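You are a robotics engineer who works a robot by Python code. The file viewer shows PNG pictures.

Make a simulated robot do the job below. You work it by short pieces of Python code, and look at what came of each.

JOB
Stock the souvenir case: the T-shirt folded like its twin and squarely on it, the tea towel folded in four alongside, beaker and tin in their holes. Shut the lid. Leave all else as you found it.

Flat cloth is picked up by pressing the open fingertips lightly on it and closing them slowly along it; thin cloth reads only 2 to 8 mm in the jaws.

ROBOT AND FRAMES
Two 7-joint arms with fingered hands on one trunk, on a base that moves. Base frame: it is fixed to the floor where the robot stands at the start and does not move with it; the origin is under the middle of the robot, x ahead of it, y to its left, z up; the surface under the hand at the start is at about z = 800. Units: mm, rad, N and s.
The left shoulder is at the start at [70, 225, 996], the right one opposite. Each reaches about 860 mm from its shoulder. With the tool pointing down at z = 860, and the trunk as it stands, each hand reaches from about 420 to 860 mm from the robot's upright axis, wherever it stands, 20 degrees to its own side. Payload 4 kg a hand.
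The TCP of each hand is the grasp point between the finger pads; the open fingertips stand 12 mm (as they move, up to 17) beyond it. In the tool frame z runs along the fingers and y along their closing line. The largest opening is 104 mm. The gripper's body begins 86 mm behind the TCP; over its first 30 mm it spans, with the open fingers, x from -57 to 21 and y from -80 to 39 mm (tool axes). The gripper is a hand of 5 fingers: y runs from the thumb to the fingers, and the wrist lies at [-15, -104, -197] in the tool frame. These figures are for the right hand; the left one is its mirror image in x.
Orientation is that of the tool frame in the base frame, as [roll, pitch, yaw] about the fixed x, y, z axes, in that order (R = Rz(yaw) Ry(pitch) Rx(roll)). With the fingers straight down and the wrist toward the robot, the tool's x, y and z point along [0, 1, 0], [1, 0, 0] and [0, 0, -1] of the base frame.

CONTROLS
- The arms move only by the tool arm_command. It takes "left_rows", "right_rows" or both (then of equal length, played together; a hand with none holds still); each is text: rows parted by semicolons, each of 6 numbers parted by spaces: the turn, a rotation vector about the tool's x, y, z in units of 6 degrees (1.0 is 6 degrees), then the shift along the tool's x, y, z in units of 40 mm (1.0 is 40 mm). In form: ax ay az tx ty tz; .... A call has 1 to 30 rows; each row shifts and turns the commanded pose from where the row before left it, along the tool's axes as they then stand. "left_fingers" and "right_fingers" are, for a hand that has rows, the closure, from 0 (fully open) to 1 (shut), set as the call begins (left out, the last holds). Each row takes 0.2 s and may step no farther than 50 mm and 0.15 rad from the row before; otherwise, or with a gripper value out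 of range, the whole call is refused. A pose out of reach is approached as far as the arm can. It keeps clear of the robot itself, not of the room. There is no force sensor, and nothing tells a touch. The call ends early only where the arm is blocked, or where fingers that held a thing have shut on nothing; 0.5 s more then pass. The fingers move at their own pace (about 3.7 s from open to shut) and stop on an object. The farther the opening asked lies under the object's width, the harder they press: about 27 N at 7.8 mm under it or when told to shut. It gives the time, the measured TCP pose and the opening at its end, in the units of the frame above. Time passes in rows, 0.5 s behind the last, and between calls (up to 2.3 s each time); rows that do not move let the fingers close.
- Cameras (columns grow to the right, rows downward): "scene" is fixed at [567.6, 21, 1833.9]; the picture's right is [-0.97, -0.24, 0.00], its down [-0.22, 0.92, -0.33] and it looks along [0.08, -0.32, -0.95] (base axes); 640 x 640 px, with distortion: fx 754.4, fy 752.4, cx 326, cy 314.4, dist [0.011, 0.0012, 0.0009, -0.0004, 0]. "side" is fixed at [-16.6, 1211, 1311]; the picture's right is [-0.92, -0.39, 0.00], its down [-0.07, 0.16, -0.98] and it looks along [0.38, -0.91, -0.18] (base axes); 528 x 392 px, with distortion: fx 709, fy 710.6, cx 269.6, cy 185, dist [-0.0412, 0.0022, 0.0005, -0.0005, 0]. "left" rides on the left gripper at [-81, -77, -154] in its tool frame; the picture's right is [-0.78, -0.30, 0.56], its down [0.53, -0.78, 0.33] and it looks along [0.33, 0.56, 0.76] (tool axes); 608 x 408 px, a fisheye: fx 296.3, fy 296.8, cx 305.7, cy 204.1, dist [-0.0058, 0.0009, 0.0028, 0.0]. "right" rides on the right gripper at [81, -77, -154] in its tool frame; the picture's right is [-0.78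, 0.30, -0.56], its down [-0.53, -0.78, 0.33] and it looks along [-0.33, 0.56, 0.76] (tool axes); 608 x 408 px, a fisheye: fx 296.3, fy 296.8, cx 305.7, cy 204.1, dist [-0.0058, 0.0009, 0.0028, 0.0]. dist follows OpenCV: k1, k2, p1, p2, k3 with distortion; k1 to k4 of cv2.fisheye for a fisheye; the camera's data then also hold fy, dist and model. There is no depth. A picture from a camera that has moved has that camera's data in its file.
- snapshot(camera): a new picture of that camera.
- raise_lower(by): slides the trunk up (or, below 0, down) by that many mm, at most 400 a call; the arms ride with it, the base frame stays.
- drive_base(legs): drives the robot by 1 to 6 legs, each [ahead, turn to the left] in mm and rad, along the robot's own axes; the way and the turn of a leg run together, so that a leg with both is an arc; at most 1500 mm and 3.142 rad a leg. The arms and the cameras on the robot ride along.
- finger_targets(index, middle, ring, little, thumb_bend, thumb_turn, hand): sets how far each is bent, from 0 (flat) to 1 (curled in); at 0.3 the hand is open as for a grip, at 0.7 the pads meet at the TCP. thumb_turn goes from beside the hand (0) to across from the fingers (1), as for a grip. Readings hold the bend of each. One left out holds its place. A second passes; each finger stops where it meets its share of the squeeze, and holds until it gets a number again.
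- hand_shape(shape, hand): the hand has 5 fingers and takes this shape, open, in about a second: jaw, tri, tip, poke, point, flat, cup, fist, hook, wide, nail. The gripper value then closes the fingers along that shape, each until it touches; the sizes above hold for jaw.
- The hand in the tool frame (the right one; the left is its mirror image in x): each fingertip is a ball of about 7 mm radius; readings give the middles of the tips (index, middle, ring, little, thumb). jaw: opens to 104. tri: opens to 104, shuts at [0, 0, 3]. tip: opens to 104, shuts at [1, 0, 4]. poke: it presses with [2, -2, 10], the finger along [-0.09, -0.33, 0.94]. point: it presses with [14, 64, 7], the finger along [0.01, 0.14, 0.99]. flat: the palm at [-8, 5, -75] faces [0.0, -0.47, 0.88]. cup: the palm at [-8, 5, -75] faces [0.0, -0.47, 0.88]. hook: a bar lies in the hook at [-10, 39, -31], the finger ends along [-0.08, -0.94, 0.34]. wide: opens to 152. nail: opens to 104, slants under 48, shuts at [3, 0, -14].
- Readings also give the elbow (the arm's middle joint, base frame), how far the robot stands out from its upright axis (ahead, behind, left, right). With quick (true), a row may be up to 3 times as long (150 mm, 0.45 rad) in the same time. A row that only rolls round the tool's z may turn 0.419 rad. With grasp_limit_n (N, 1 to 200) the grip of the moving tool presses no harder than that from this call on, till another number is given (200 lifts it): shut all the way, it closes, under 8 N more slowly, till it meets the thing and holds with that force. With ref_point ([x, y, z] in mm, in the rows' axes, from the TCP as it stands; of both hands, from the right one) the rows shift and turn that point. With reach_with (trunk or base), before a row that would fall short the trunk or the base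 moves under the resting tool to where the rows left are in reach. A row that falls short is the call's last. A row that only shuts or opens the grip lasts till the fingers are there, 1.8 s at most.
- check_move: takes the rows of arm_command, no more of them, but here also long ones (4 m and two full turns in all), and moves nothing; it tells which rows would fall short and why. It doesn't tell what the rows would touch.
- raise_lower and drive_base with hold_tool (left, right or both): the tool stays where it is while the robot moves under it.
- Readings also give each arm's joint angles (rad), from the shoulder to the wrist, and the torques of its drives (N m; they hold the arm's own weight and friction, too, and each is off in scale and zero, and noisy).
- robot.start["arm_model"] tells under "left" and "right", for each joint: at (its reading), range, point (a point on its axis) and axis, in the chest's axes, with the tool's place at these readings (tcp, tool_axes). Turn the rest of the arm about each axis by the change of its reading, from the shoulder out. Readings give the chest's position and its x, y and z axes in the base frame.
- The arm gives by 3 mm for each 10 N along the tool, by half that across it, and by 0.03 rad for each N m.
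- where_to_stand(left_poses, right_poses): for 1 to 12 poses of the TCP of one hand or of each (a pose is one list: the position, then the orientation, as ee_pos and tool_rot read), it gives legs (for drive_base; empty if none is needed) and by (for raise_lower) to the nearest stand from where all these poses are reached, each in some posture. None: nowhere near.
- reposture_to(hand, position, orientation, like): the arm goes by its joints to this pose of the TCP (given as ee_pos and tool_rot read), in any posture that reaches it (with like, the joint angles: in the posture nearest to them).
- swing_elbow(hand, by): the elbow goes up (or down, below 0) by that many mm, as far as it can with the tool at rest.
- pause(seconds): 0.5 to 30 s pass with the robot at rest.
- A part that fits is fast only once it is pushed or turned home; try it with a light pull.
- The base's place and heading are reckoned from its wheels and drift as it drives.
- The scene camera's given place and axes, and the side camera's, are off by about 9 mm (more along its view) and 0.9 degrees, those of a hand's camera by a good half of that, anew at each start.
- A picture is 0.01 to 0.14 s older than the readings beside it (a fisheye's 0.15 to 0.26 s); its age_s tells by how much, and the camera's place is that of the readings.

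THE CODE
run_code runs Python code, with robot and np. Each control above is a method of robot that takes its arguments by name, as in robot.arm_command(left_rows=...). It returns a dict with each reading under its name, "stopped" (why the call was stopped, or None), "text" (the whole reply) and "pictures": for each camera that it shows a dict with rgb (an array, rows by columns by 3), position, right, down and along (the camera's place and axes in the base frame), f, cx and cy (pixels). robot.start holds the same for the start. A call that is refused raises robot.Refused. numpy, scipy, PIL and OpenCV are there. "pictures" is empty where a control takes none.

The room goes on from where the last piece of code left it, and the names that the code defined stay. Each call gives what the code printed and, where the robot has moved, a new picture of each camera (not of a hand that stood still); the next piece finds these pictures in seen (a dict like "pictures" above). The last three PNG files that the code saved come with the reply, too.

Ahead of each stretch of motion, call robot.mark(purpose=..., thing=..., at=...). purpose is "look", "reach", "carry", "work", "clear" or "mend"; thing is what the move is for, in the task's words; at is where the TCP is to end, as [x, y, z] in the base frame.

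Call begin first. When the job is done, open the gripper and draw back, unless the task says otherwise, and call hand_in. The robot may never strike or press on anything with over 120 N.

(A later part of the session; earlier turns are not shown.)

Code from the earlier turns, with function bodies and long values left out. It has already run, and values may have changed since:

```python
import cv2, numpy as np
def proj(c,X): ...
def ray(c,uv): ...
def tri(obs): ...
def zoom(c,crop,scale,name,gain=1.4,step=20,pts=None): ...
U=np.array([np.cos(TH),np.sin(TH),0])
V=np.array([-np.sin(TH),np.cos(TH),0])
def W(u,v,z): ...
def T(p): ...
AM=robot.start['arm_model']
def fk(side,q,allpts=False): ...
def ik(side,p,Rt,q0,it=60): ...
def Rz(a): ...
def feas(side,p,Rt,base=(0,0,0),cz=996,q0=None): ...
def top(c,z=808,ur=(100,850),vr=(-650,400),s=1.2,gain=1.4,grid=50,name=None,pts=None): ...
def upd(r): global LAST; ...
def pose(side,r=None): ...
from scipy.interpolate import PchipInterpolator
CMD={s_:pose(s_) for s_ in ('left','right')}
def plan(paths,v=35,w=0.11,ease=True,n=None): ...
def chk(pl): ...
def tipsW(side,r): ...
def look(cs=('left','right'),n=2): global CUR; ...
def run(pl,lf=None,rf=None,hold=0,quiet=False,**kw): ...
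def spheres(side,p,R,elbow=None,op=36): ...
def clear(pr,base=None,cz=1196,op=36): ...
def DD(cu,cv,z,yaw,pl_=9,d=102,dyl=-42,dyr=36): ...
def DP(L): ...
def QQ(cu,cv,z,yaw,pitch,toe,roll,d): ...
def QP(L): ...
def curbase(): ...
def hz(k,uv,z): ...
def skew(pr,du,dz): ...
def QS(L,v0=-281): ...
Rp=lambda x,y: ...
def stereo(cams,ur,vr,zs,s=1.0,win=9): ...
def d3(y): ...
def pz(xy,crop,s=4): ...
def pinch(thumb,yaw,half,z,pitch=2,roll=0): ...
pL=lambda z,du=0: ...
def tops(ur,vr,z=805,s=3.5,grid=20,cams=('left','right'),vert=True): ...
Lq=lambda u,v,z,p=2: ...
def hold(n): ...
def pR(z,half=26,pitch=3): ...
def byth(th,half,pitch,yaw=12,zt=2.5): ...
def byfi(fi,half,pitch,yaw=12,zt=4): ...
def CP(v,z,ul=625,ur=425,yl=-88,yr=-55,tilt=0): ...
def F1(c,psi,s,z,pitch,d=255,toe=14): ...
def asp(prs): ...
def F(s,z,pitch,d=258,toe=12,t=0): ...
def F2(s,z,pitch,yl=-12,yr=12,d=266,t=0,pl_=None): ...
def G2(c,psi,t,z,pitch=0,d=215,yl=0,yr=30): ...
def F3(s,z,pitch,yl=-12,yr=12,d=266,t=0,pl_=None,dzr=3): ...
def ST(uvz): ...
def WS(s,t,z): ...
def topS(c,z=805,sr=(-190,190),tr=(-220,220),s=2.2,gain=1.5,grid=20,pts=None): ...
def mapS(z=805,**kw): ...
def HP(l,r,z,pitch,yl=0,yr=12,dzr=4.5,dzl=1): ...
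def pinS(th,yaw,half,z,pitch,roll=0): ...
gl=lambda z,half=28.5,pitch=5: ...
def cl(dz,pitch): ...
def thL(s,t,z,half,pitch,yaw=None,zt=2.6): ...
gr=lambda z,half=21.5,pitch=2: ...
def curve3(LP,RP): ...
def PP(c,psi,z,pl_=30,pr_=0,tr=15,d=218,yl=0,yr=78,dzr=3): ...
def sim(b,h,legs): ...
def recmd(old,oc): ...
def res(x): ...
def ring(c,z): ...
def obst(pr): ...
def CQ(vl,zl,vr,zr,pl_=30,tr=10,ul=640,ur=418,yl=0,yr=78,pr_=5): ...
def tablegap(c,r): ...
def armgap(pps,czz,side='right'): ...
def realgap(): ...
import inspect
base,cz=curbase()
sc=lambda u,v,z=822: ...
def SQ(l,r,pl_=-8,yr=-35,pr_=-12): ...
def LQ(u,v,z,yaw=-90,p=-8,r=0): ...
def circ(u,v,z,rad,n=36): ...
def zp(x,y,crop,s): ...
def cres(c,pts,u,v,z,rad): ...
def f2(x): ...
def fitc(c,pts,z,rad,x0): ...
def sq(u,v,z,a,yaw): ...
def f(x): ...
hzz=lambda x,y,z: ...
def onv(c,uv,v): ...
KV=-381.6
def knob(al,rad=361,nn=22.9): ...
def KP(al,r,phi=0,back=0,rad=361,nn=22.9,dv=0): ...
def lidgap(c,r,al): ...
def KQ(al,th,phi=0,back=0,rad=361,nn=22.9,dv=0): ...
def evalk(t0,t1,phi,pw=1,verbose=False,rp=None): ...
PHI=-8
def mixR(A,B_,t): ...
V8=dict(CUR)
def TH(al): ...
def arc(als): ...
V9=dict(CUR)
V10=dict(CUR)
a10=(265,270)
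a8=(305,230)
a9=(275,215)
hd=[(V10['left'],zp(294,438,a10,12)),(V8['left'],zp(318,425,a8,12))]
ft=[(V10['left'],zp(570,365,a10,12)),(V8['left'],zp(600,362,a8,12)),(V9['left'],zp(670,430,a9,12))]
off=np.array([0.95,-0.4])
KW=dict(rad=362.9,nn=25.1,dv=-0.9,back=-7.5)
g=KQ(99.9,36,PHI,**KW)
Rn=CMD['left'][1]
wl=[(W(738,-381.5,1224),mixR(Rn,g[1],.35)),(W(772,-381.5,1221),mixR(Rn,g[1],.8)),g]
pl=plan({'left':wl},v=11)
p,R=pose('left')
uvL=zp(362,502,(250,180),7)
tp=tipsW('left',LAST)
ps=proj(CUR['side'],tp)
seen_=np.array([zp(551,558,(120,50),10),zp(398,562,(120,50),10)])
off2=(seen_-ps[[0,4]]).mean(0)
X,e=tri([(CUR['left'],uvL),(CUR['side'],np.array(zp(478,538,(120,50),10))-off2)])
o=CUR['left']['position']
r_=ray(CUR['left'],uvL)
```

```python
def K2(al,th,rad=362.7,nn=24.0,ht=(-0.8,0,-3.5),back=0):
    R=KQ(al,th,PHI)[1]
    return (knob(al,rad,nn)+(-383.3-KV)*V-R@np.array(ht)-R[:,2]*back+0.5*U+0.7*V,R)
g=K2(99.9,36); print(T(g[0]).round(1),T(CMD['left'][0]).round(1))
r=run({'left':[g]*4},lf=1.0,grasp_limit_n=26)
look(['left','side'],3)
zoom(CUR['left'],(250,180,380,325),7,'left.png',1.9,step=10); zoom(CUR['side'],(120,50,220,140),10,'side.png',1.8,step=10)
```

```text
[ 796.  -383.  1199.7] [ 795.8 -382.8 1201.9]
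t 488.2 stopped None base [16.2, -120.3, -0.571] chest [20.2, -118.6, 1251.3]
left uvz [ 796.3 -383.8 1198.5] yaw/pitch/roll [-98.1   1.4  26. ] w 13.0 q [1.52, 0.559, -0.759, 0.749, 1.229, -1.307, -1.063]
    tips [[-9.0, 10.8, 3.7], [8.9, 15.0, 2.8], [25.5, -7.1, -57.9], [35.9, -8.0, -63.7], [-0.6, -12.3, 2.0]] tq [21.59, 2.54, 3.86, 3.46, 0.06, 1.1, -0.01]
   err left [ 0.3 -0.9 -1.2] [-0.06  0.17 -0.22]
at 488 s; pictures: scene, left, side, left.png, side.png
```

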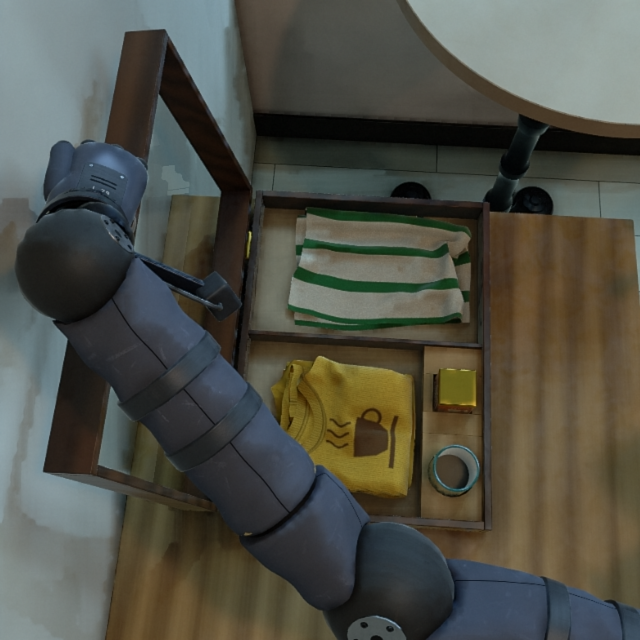

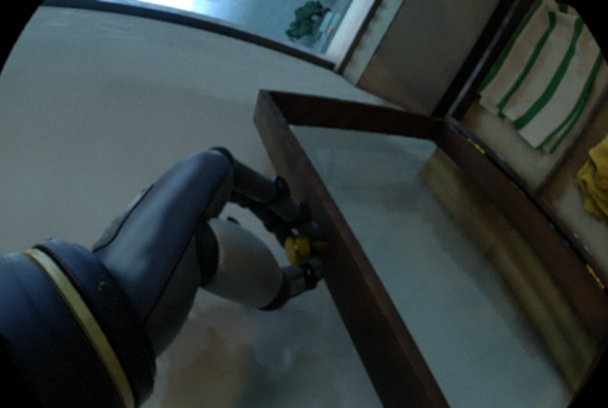

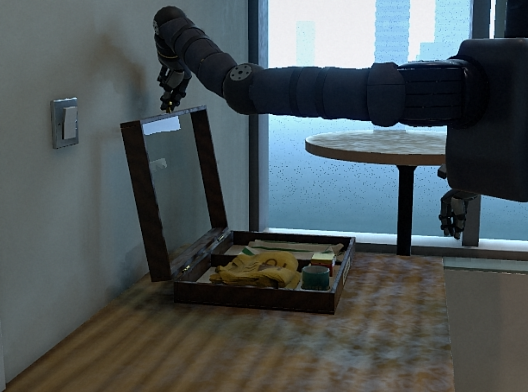

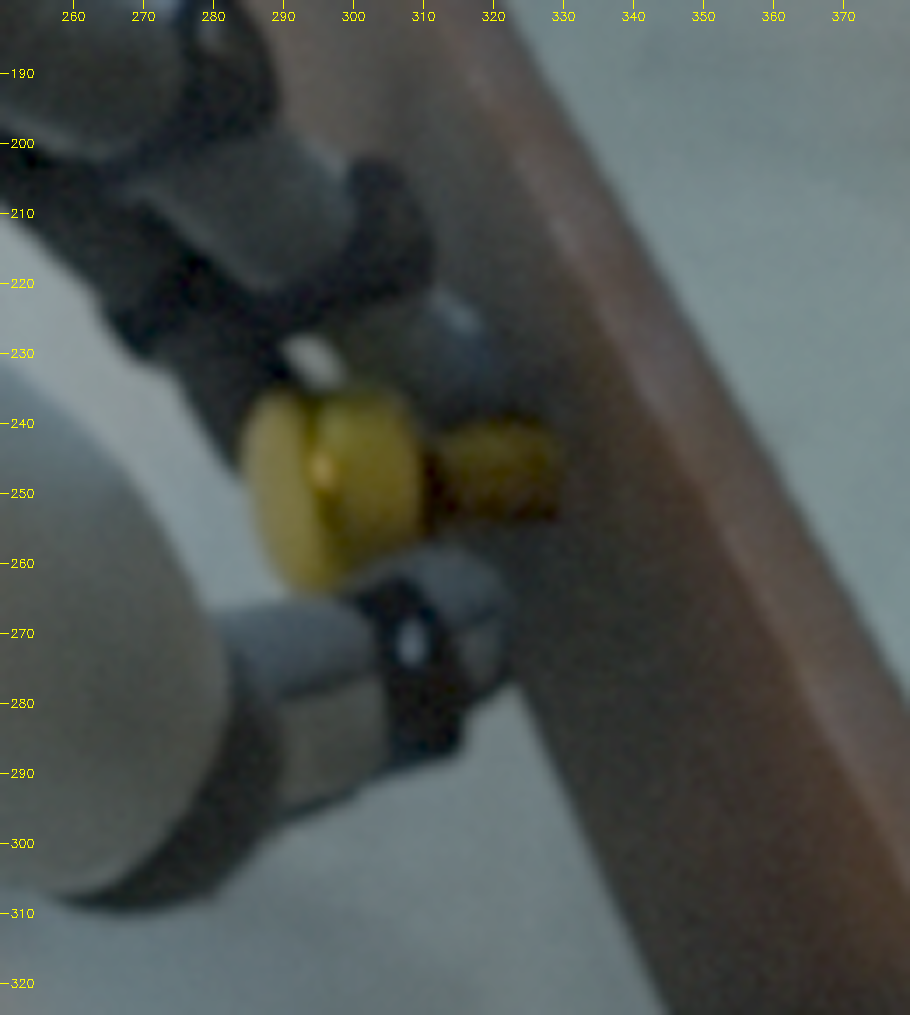

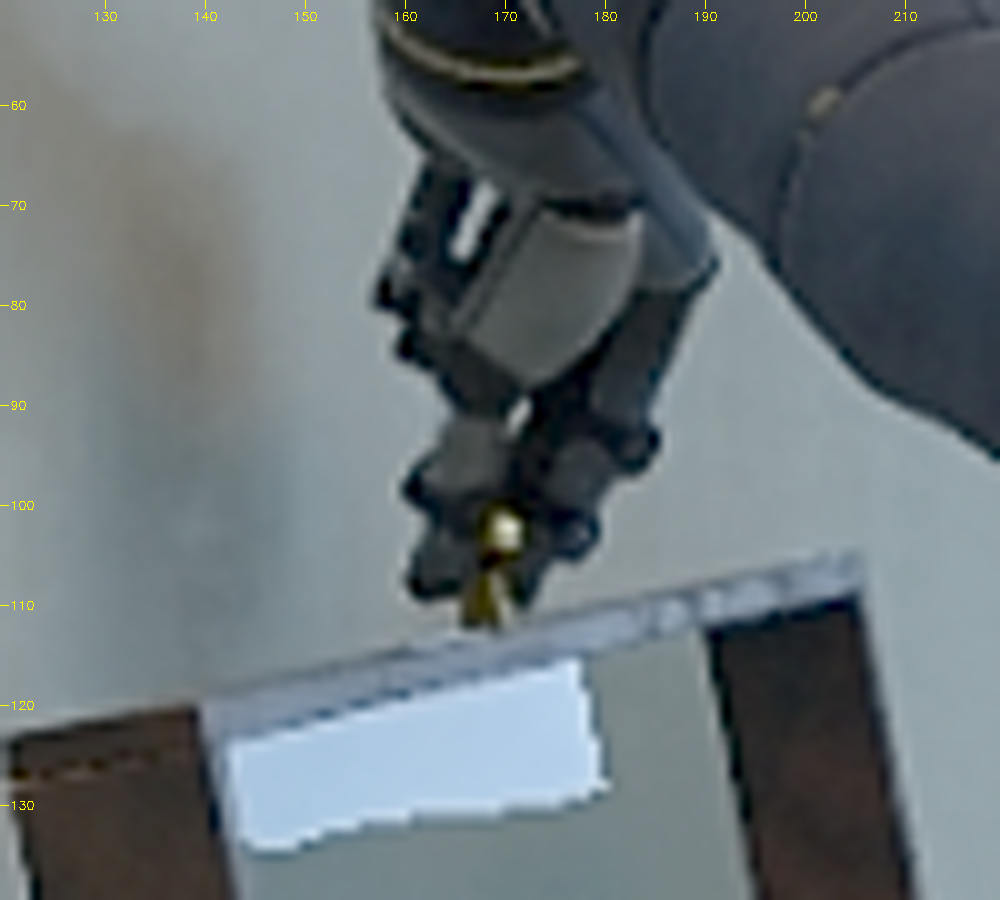

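```python
THf=PchipInterpolator([-2,0,10,25,40,55,70,85,99.9],[-32.5,-31,-23,-13,-5,2,11,23,36])
def arc(als): return {'left':[K2(a_,float(THf(a_))) for a_ in als]}
full=arc(np.linspace(99.9,-0.4,30)[1:]); print(chk(full)[:100])
q=LAST['left_joint angles']; o=[]
for p_ in full['left'][::2]:
    q,e,m,pts=feas('left',*p_,base,cz,q); o.append((round(m,2),clear({'left':p_,'right':CMD['right']},base,cz,20)[0]))
print(o)
robot.mark(purpose='work',thing='lid',at=[float(x) for x in full['left'][-1][0].round(0)])
r=run(arc([99.5,98.8,97.9,96.9,95.9,95.2]))
look(['left','side'],2)
zoom(CUR['left'],(250,180,380,325),7,'left.png',1.9,step=10); zoom(CUR['side'],(120,50,220,140),10,'side.png',1.8,step=10)
```

```text
every row is in reach
left fingertips at the last pose, as now bent (base frame): [[413.0, -321.0, 8
[(np.float64(0.7), 503), (np.float64(0.71), 495), (np.float64(0.72), 458), (np.float64(0.73), 418), (np.float64(0.74), 376), (np.float64(0.6), 332), (np.float64(0.46), 286), (np.float64(0.34), 240), (np.float64(0.26), 197), (np.float64(0.21), 160), (np.float64(0.21), 131), (np.float64(0.24), 117), (np.float64(0.22), 98), (np.float64(0.17), 89), (np.float64(0.25), 93)]
t 489.9 stopped None base [16.2, -120.3, -0.569] chest [20.5, -118.4, 1251.4]
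left uvz [ 767.9 -382.9 1203.5] yaw/pitch/roll [-98.2   1.2  26.3] w 10.2 q [1.463, 0.618, -0.756, 0.967, 1.215, -1.34, -0.925]
    tips [[-9.9, 6.9, 2.9], [10.2, 15.1, 2.6], [25.5, -5.3, -66.1], [37.4, -4.8, -71.1], [-1.0, -10.3, 1.8]] tq [22.47, 0.56, 5.05, 2.53, 0.18, 0.91, 0.04]
   err left [ 1.   0.  -2.1] [-0.5   0.31 -0.27]
at 490 s; pictures: scene, left, side, left.png, side.png
```

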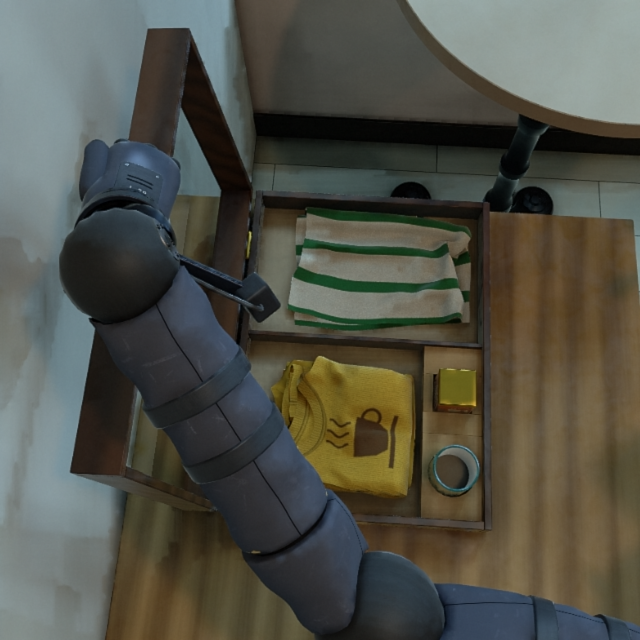

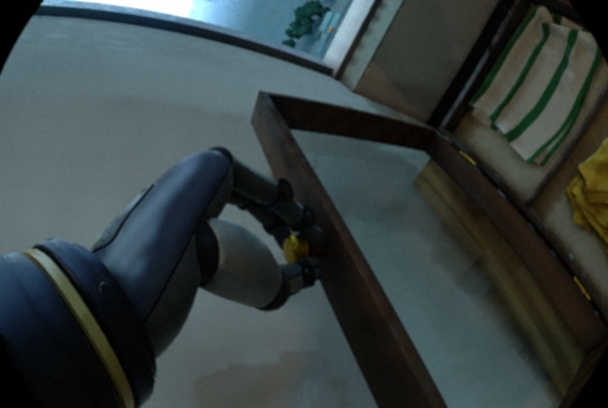

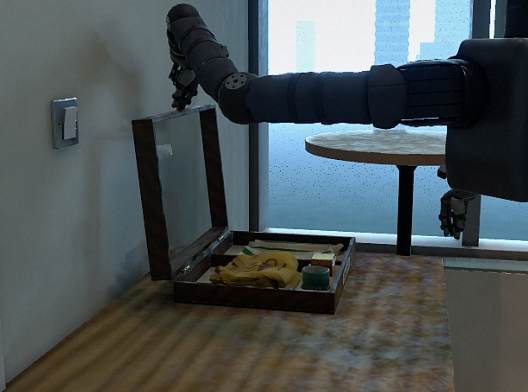

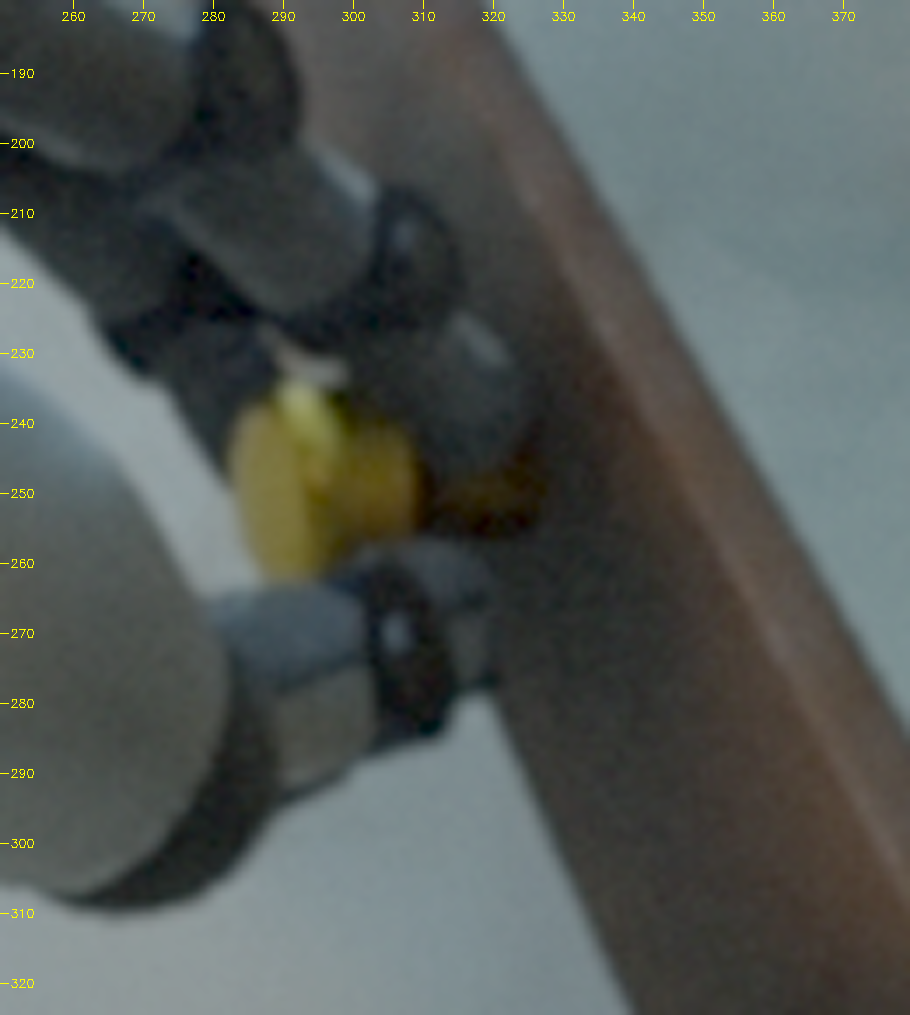

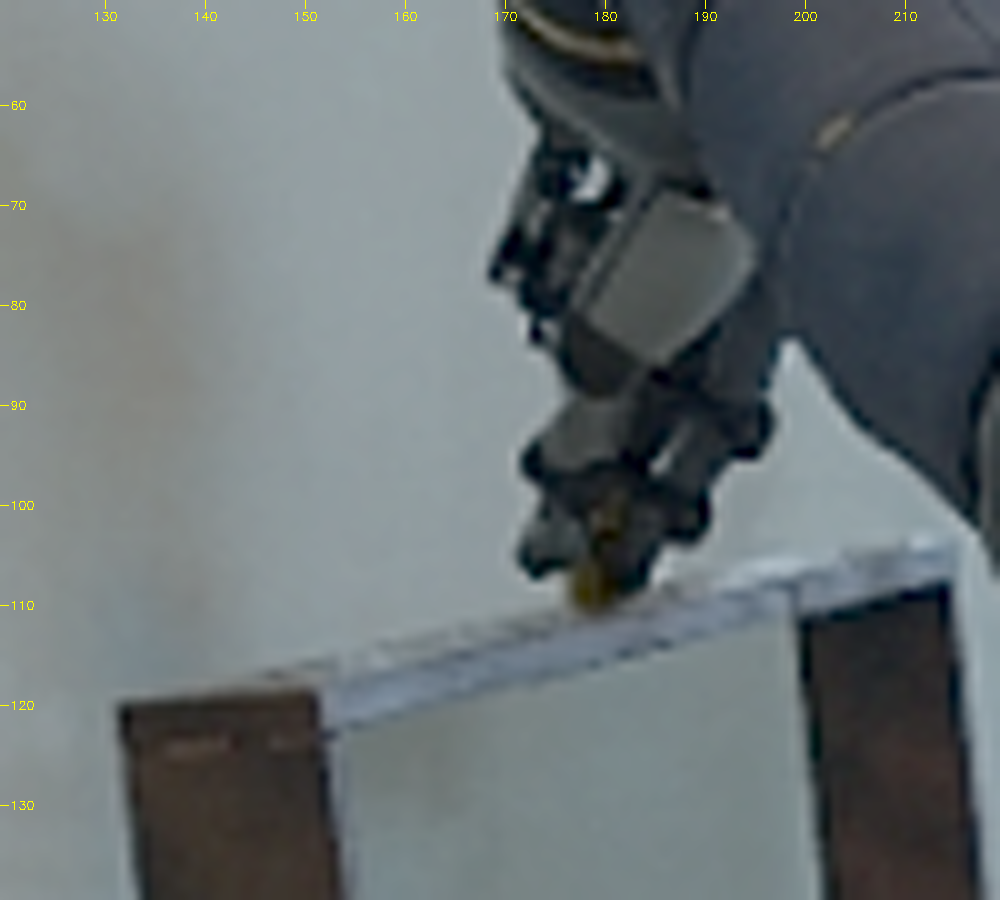

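```python
r=run(arc([94.4,92.8,90.5,87.8,85,82,79,76,73,70,67,64.3,62.3,61.3]))
look(['left','side'],2)
zoom(CUR['left'],(250,180,380,325),7,'left.png',1.9,step=10); zoom(CUR['side'],(190,50,330,170),7,'side.png',1.8,step=10)
```

```text
t 493.1 stopped None base [16.2, -120.3, -0.571] chest [23.5, -118.2, 1251.0]
left uvz [ 563.  -381.7 1171.1] yaw/pitch/roll [-96.9  -4.2  33.7] w 7.0 q [1.29, 0.745, -0.871, 1.925, 0.984, -1.529, -0.209]
    tips [[-4.6, 5.1, 2.7], [14.0, 12.0, 2.6], [25.5, -5.3, -66.1], [37.4, -4.8, -71.1], [-1.6, -5.2, 1.2]] tq [23.26, -1.25, 10.66, 3.43, -0.64, 2.42, 0.26]
   err left [ 5.7  1.1 -5.4] [0.33 0.3  0.13]
at 493 s; pictures: scene, left, side, left.png, side.png
```

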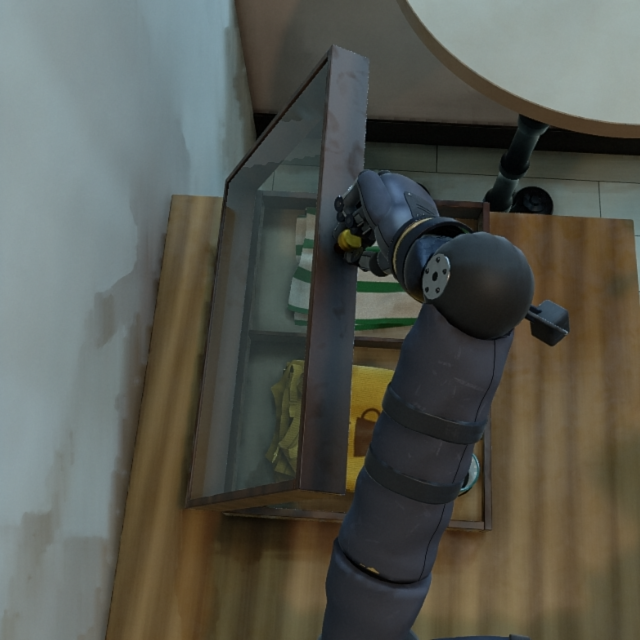

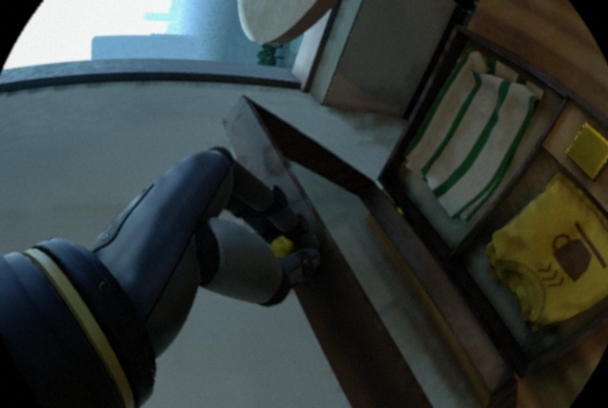

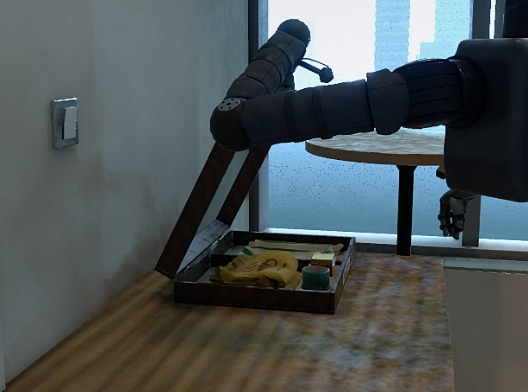

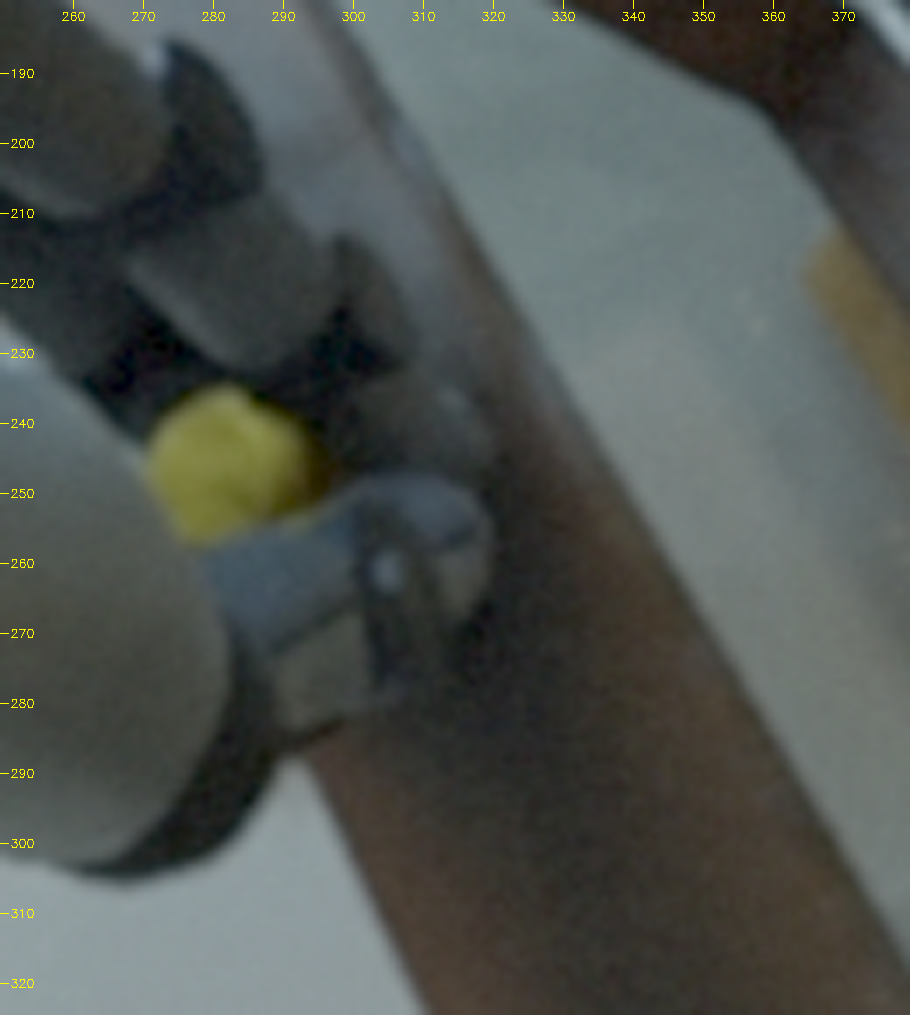

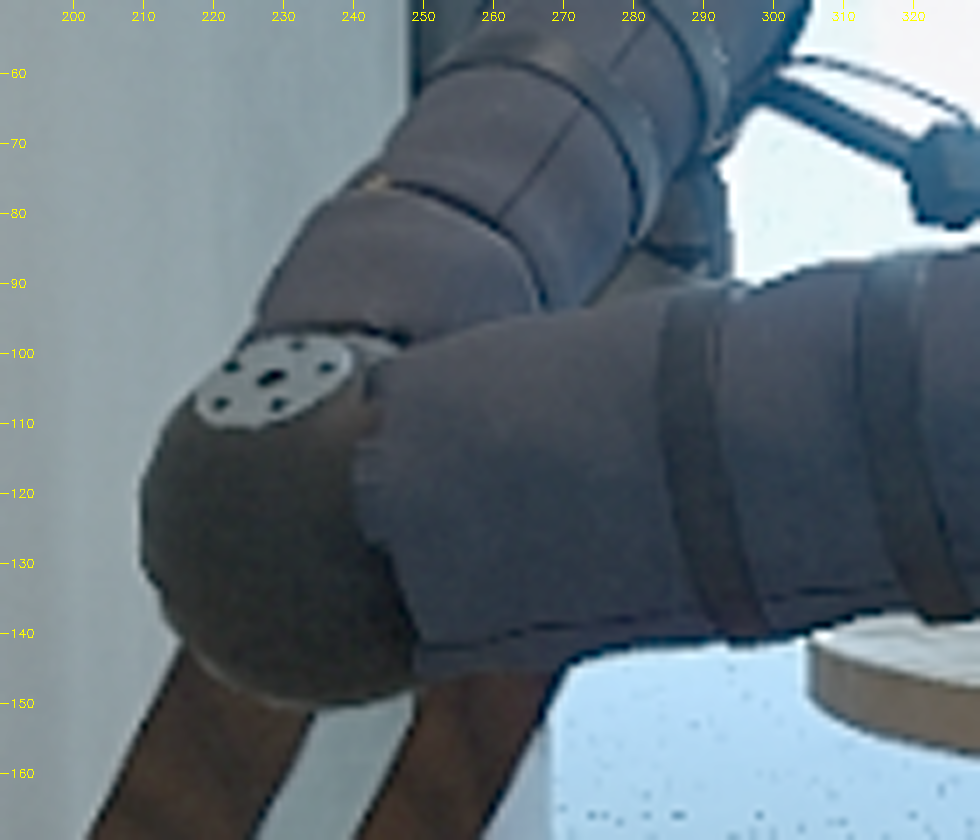

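```python
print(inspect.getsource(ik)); 
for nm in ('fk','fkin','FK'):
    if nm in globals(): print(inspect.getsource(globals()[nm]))
print({k:np.round(v,1).tolist() if not isinstance(v,str) else v for k,v in AM['left'].items()})
look(['scene'],4)
zoom(CUR['scene'],(310,170,420,290),8,'scene.png',1.9,step=10)
top(CUR['scene'],846,(340,730),(-660,-130),s=2,grid=20,name='top.png')
```

```text
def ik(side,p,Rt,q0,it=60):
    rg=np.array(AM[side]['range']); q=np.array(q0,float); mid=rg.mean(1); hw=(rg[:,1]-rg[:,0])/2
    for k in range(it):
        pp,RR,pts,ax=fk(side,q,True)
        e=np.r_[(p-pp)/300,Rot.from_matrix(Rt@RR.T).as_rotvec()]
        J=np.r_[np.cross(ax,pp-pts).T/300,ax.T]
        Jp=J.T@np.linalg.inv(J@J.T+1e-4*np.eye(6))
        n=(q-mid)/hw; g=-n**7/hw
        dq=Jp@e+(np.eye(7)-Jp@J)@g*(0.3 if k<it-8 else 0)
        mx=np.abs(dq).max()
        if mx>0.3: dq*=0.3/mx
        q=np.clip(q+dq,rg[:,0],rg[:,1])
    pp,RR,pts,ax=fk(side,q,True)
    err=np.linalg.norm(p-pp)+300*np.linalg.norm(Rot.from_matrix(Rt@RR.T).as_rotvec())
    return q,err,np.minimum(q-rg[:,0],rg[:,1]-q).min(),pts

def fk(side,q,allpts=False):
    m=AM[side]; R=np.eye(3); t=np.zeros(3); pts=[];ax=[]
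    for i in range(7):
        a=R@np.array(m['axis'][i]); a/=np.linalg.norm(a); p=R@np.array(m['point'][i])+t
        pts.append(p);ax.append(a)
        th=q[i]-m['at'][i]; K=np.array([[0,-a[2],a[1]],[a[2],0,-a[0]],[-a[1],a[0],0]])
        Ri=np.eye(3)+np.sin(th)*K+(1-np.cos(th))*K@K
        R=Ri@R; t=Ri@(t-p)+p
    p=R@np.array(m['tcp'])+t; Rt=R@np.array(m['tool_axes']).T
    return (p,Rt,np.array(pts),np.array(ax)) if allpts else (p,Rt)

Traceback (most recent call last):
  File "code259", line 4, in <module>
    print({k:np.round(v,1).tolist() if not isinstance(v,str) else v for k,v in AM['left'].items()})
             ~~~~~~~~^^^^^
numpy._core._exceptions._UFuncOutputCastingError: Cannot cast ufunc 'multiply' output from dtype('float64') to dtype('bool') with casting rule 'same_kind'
at 493 s; pictures: none, as the robot has not moved
```

```python
data=[([1.173,0.641,-1.309,1.105,1.627,-0.798,-0.536],[18.74,1.05,5.96,0.79,0.44,0.58,0.08]),
([1.176,0.288,-1.414,0.667,1.578,-0.855,-0.565],[20.65,1.22,2.57,1.41,0.19,0.59,0.15]),
([1.189,0.161,-1.375,0.447,1.613,-0.871,-0.682],[21.62,-0.23,3.07,0.67,0.36,0.42,0.03]),
([1.241,0.41,-1.599,1.419,1.134,-0.846,0.298],[18.49,-0.26,6.32,0.63,-0.03,0.62,0.06]),
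([1.271,0.663,-1.564,1.768,0.967,-0.915,0.611],[16.3,0.27,6.43,1.25,-0.26,0.51,0.05]),
([1.08,1.768,-1.58,2.197,0.654,-0.812,1.297],[3.99,5.53,5.22,0.02,-0.49,0.08,0.12]),
([0.969,1.936,-1.754,1.618,0.922,-0.358,1.229],[0.81,10.58,4.41,-1.89,-0.27,0.14,0.09]),
([1.075,1.82,-1.95,1.503,0.717,-0.291,1.447],[1.68,8.72,4.58,-2.2,-0.28,0.06,0.11]),
([0.466,1.379,-0.771,1.491,1.105,-0.651,0.22],[8.61,14.17,6.32,0.39,-0.31,0.82,0.2]),
([0.494,1.283,-0.841,1.375,1.058,-0.585,0.194],[8.97,12.71,5.74,0.22,-0.2,0.72,0.22]),
([1.513,0.625,-0.756,0.991,1.185,-1.354,-0.92],[19.96,0.37,4.27,2.91,0.24,0.99,0.32]),
([1.47,0.602,-0.75,0.901,1.183,-1.278,-1.002],[19.68,1.34,3.98,2.99,0.22,0.95,0.25]),
([1.386,0.728,-0.803,1.388,1.114,-1.335,-0.681],[17.28,1.33,5.47,1.56,-0.02,0.82,0.23]),
([1.527,0.557,-0.761,0.745,1.227,-1.311,-1.063],[20.19,0.64,3.22,3.65,0.29,0.8,0.2])]
def greg(q):
    p,Rt,pts,ax=fk('left',q,True); gz=np.array([0,0,9.81e-3])
    cols=[]
    for c,nj in ((pts[3],3),(pts[5],4)): cols.append([ax[j]@np.cross(c-pts[j],gz) if j<nj else 0 for j in range(7)])
    for k in range(3): cols.append([ax[j]@np.cross(Rt[:,k]*100,gz) for j in range(7)])
    return np.c_[np.array(cols).T,np.eye(7)]
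wts=1/np.array([.7,.7,.5,.5,.12,.12,.08])
A=np.vstack([greg(q)*wts[:,None] for q,t in data]); b_=np.concatenate([np.array(t)*wts for q,t in data])
A=np.r_[A,np.c_[np.zeros((7,5)),np.diag(wts)]]; b_=np.r_[b_,np.zeros(7)]
gth=np.linalg.lstsq(A,b_,rcond=None)[0]; print(gth.round(2),np.std([np.array(t)-greg(q)@gth for q,t in data],0).round(2))
def force(q,t):
    p,Rt,pts,ax=fk('left',q,True); J=np.cross(ax,p-pts)/1000
    res=np.array(t)-greg(q)@gth
    F=np.linalg.lstsq(J*wts[:,None],res*wts,rcond=None)[0]   # force of the hand on the world, chest axes
    return T(Rz(base[2])@F).round(1),(res-J@F).round(1)
def lf_(al,q=None,t=None):
    F,res=force(q or LAST['left_joint angles'],t or LAST['left_joint torques']); a=np.radians(al)
    print('F uvz',F,'radial out %.1f, closing %.1f'%(-F[0]*np.cos(a)+F[2]*np.sin(a),-(F[0]*np.sin(a)+F[2]*np.cos(a))),res)
lf_(100,[1.468,0.604,-0.75,0.904,1.183,-1.279,-1.0],[20.7,2.08,4.25,2.74,-0.26,1.51,0.1])
lf_(100,[1.52,0.559,-0.759,0.749,1.229,-1.307,-1.063],[21.59,2.54,3.86,3.46,0.06,1.1,-0.01])
lf_(95,[1.463,0.618,-0.756,0.967,1.215,-1.34,-0.925],[22.47,0.56,5.05,2.53,0.18,0.91,0.04])
lf_(62)
look(['scene'],4)
zoom(CUR['scene'],(310,170,420,290),8,'scene.png',1.9,step=10)
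top(CUR['scene'],846,(340,730),(-660,-130),s=2,grid=20,name='top.png')
```

```text
[ 3.    1.9   0.02  0.82  0.81  0.41 -0.16 -0.7  -0.48  0.01 -0.04  0.13] [0.36 0.6  0.39 0.35 0.08 0.08 0.06]
F uvz [ 3.6 -0.3  1.3] radial out 1.9, closing -3.3 [-0.1  0.2 -0.1  0.2 -0.   0.   0. ]
F uvz [1.7 1.7 2.5] radial out 2.8, closing -1.2 [-0.4  0.6 -0.1  0.4  0.1 -0.  -0.1]
F uvz [-0.2  1.7  3.3] radial out 3.3, closing 0.5 [ 0.8 -1.1 -0.1 -0.6 -0.  -0.1 -0.1]
F uvz [-6.5 -0.2 15.1] radial out 16.4, closing -1.3 [ 0.1 -0.  -0.2  0.1 -0.  -0.   0. ]
at 493 s; pictures: scene.png, top.png
```

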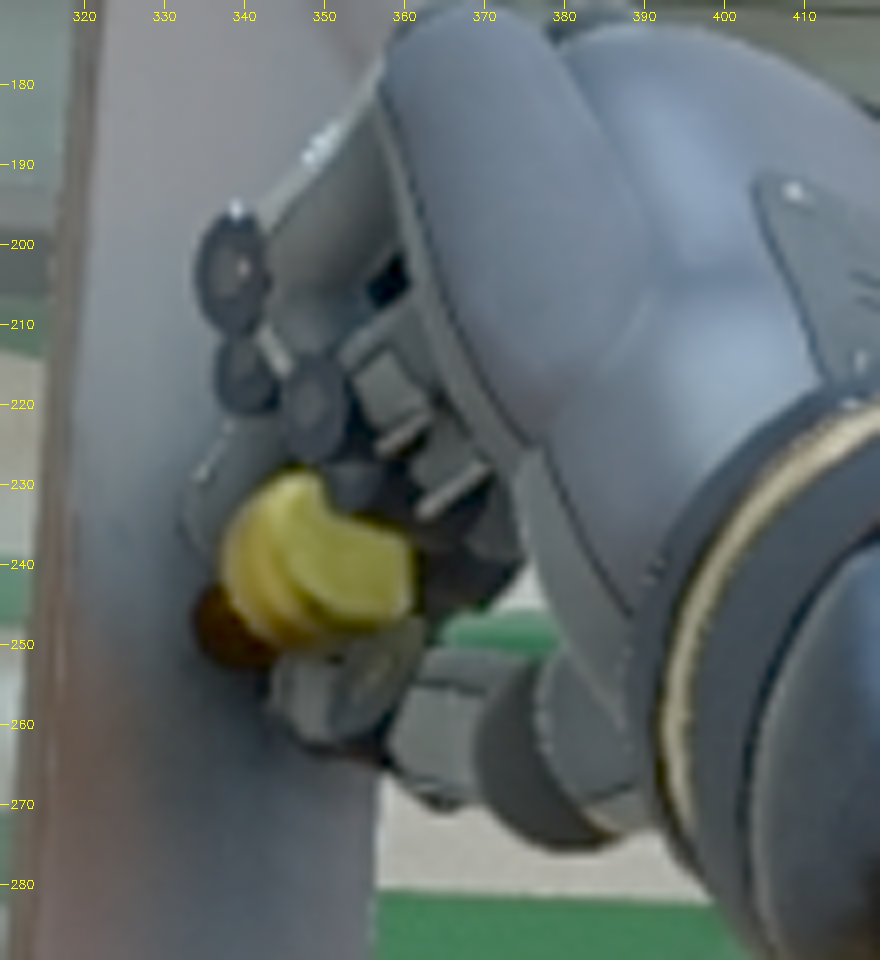

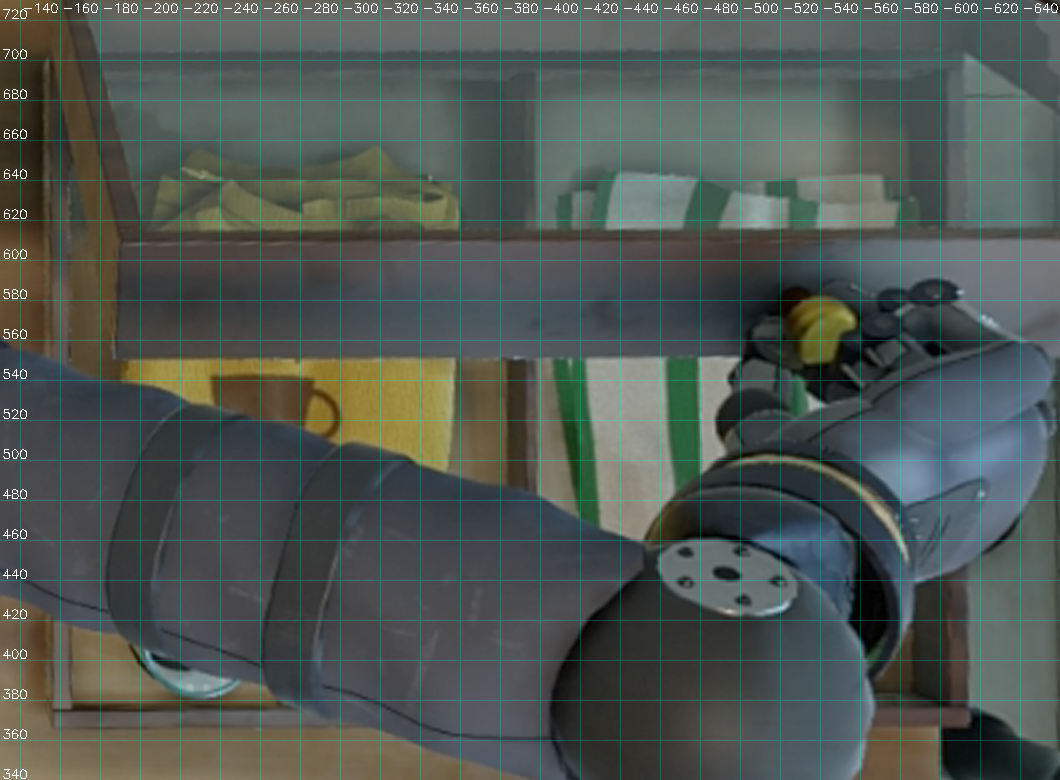

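```python
def arc(als,ht=(7,0,-10),**k): return {'left':[K2(a_,float(THf(a_)),ht=ht,**k) for a_ in als]}
for a_ in (62,62.5,63,63.5): print(a_,T(arc([a_])['left'][0][0]).round(1))
pl=arc([62.2,60.8,58.7,56,53,50,47,44,41,38,35,32.3,30,28.6,28])
print(chk(pl)[:30])
r=run(pl); lf_(28)
look(['left','side','scene'],2)
zoom(CUR['left'],(250,180,380,325),7,'left.png',1.9,step=10); zoom(CUR['side'],(250,120,410,280),6,'side.png',1.8,step=10)
```

```text
62 [ 558.5 -381.8 1168.6]
62.5 [ 561.4 -381.8 1169.9]
63 [ 564.3 -381.8 1171.2]
63.5 [ 567.1 -381.8 1172.4]
every row is in reach
left fin
t 496.9 stopped None base [16.2, -120.3, -0.571] chest [19.6, -118.1, 1251.1]
left uvz [ 402.9 -381.1 1028.7] yaw/pitch/roll [-94.1  -7.1  50.4] w 0.0 q [1.07, 0.501, -1.377, 2.304, 0.218, -1.798, 0.216]
    tips [[-8.0, -2.5, 3.3], [9.0, 9.0, 2.6], [24.1, -4.6, -65.7], [37.4, -4.8, -71.1], [1.6, -0.7, -0.2]] tq [14.74, 0.73, 5.72, 1.73, -1.41, 0.07, 0.08]
   err left [ 0.7  0.3 -0.4] [ 0.02  0.13 -0.35]
F uvz [ 1.4 -0.2  2.1] radial out -0.3, closing -2.5 [ 0.   0.   0.   0.   0.   0.  -0.1]
at 497 s; pictures: scene, left, side, left.png, side.png
```

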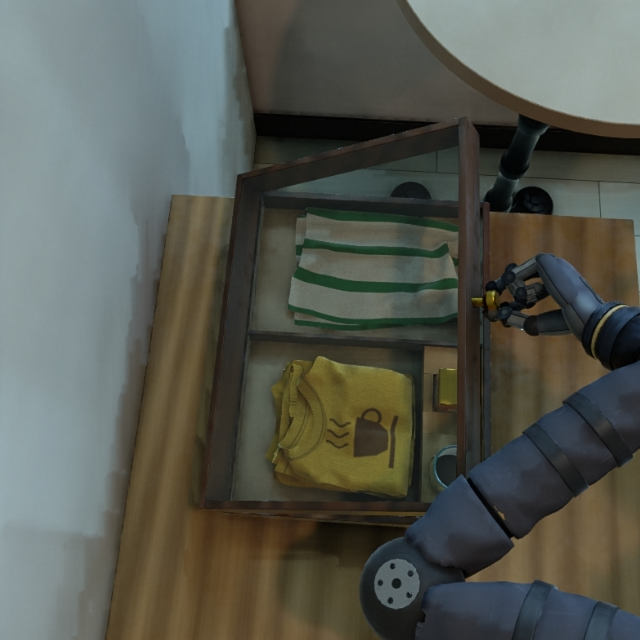

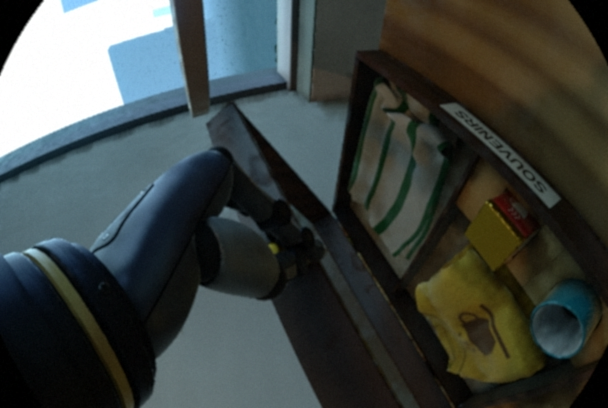

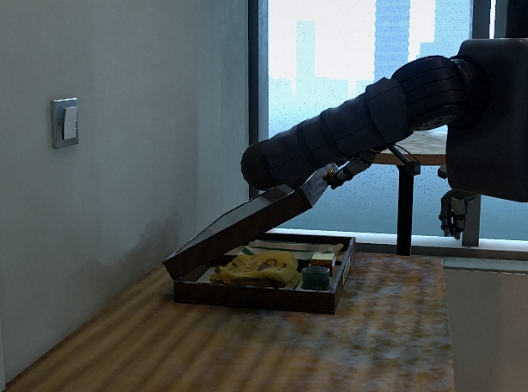

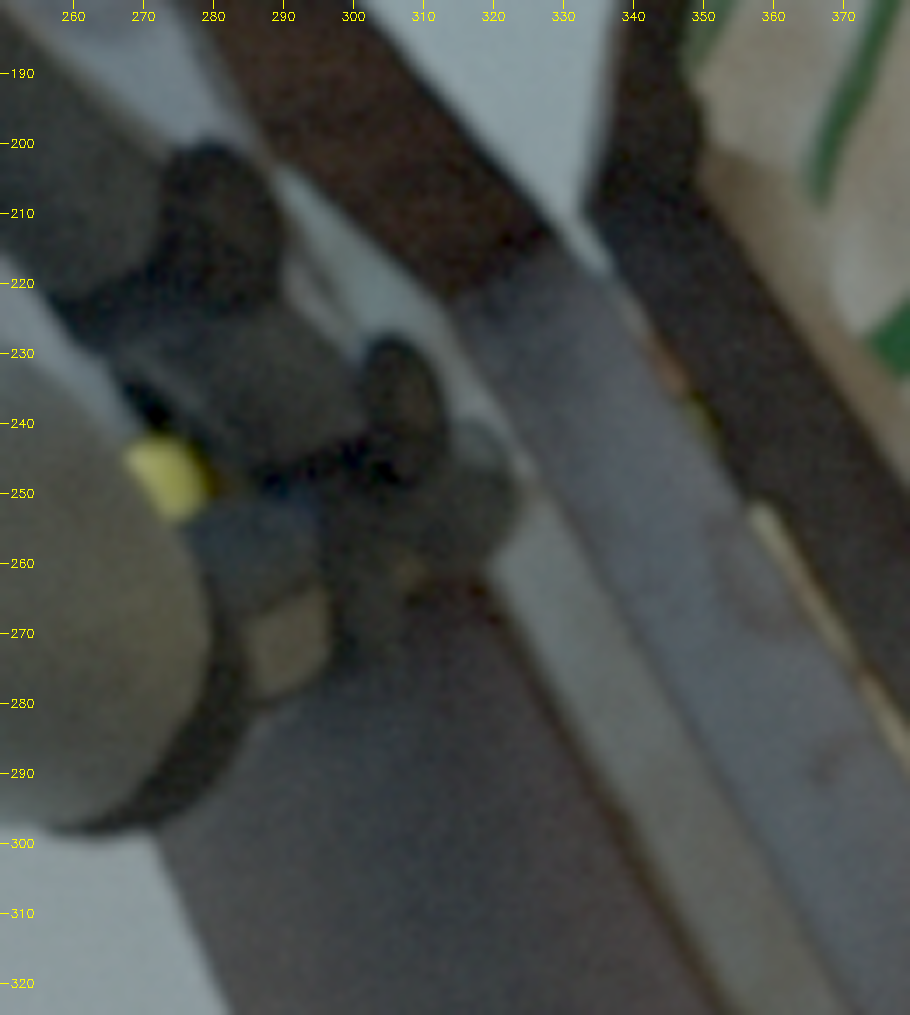

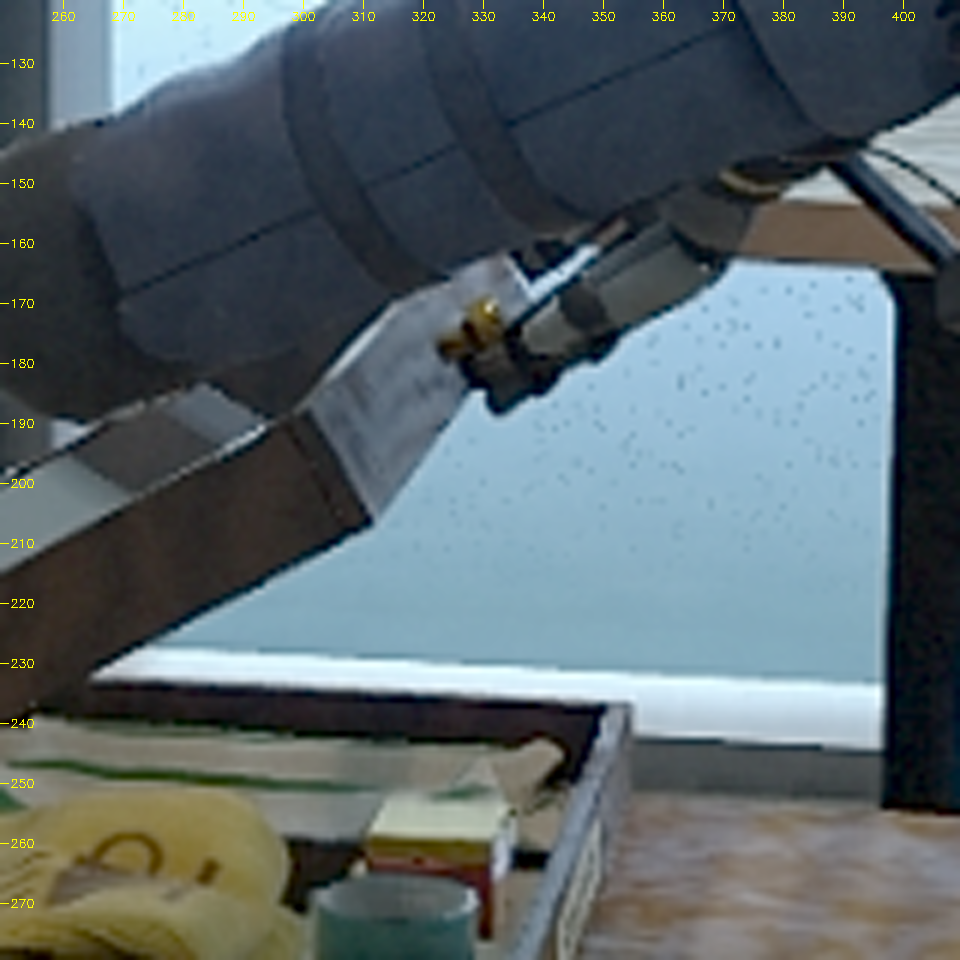

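```python
def realarm(al):
    el=np.array(LAST['left_elbow'],float); sp=spheres('left',*pose('left'),el,10)
    return T(el).round(0),round(min(lidgap(c,r_,al) for c,r_ in sp[-6:])),round(min(c[2]-r_-801.5 for c,r_ in sp))
print(realarm(29))
pl=arc([27.3,25.9,23.8,21.4,19,16.6,14.2,12,10.2,9.2],rad=361.2)
print(chk(pl)[:30])
r=run(pl); lf_(10); print(realarm(10))
look(['left','side','scene'],2)
zoom(CUR['scene'],(450,270,570,380),8,'scene.png',1.9,step=10); zoom(CUR['side'],(270,180,430,320),6,'side.png',1.8,step=10)
```

```text
(array([ 491.,  -81., 1111.]), 27, 211)
every row is in reach
left fin
t 499.3 stopped None base [16.2, -120.3, -0.571] chest [19.5, -117.9, 1251.5]
left uvz [ 359.9 -381.3  919.2] yaw/pitch/roll [-91.5  -8.   57.1] w 0.0 q [0.901, 0.363, -1.682, 2.115, -0.169, -1.81, 0.353]
    tips [[-8.0, -2.5, 3.3], [8.7, 7.0, 3.0], [24.1, -4.6, -65.7], [37.4, -4.8, -71.1], [1.6, -0.7, -0.2]] tq [13.51, -0.53, 5.9, 3.42, -1.68, -0.12, 0.12]
   err left [ 0.2 -0.1 -0.3] [ 0.11  0.01 -0.2 ]
F uvz [ 1.5 -1.2  2.9] radial out -1.0, closing -3.1 [-0.5  0.3  0.4  0.1  0.   0.  -0. ]
(array([ 449., -100., 1054.]), 52, 101)
at 499 s; pictures: scene, left, side, scene.png, side.png
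```

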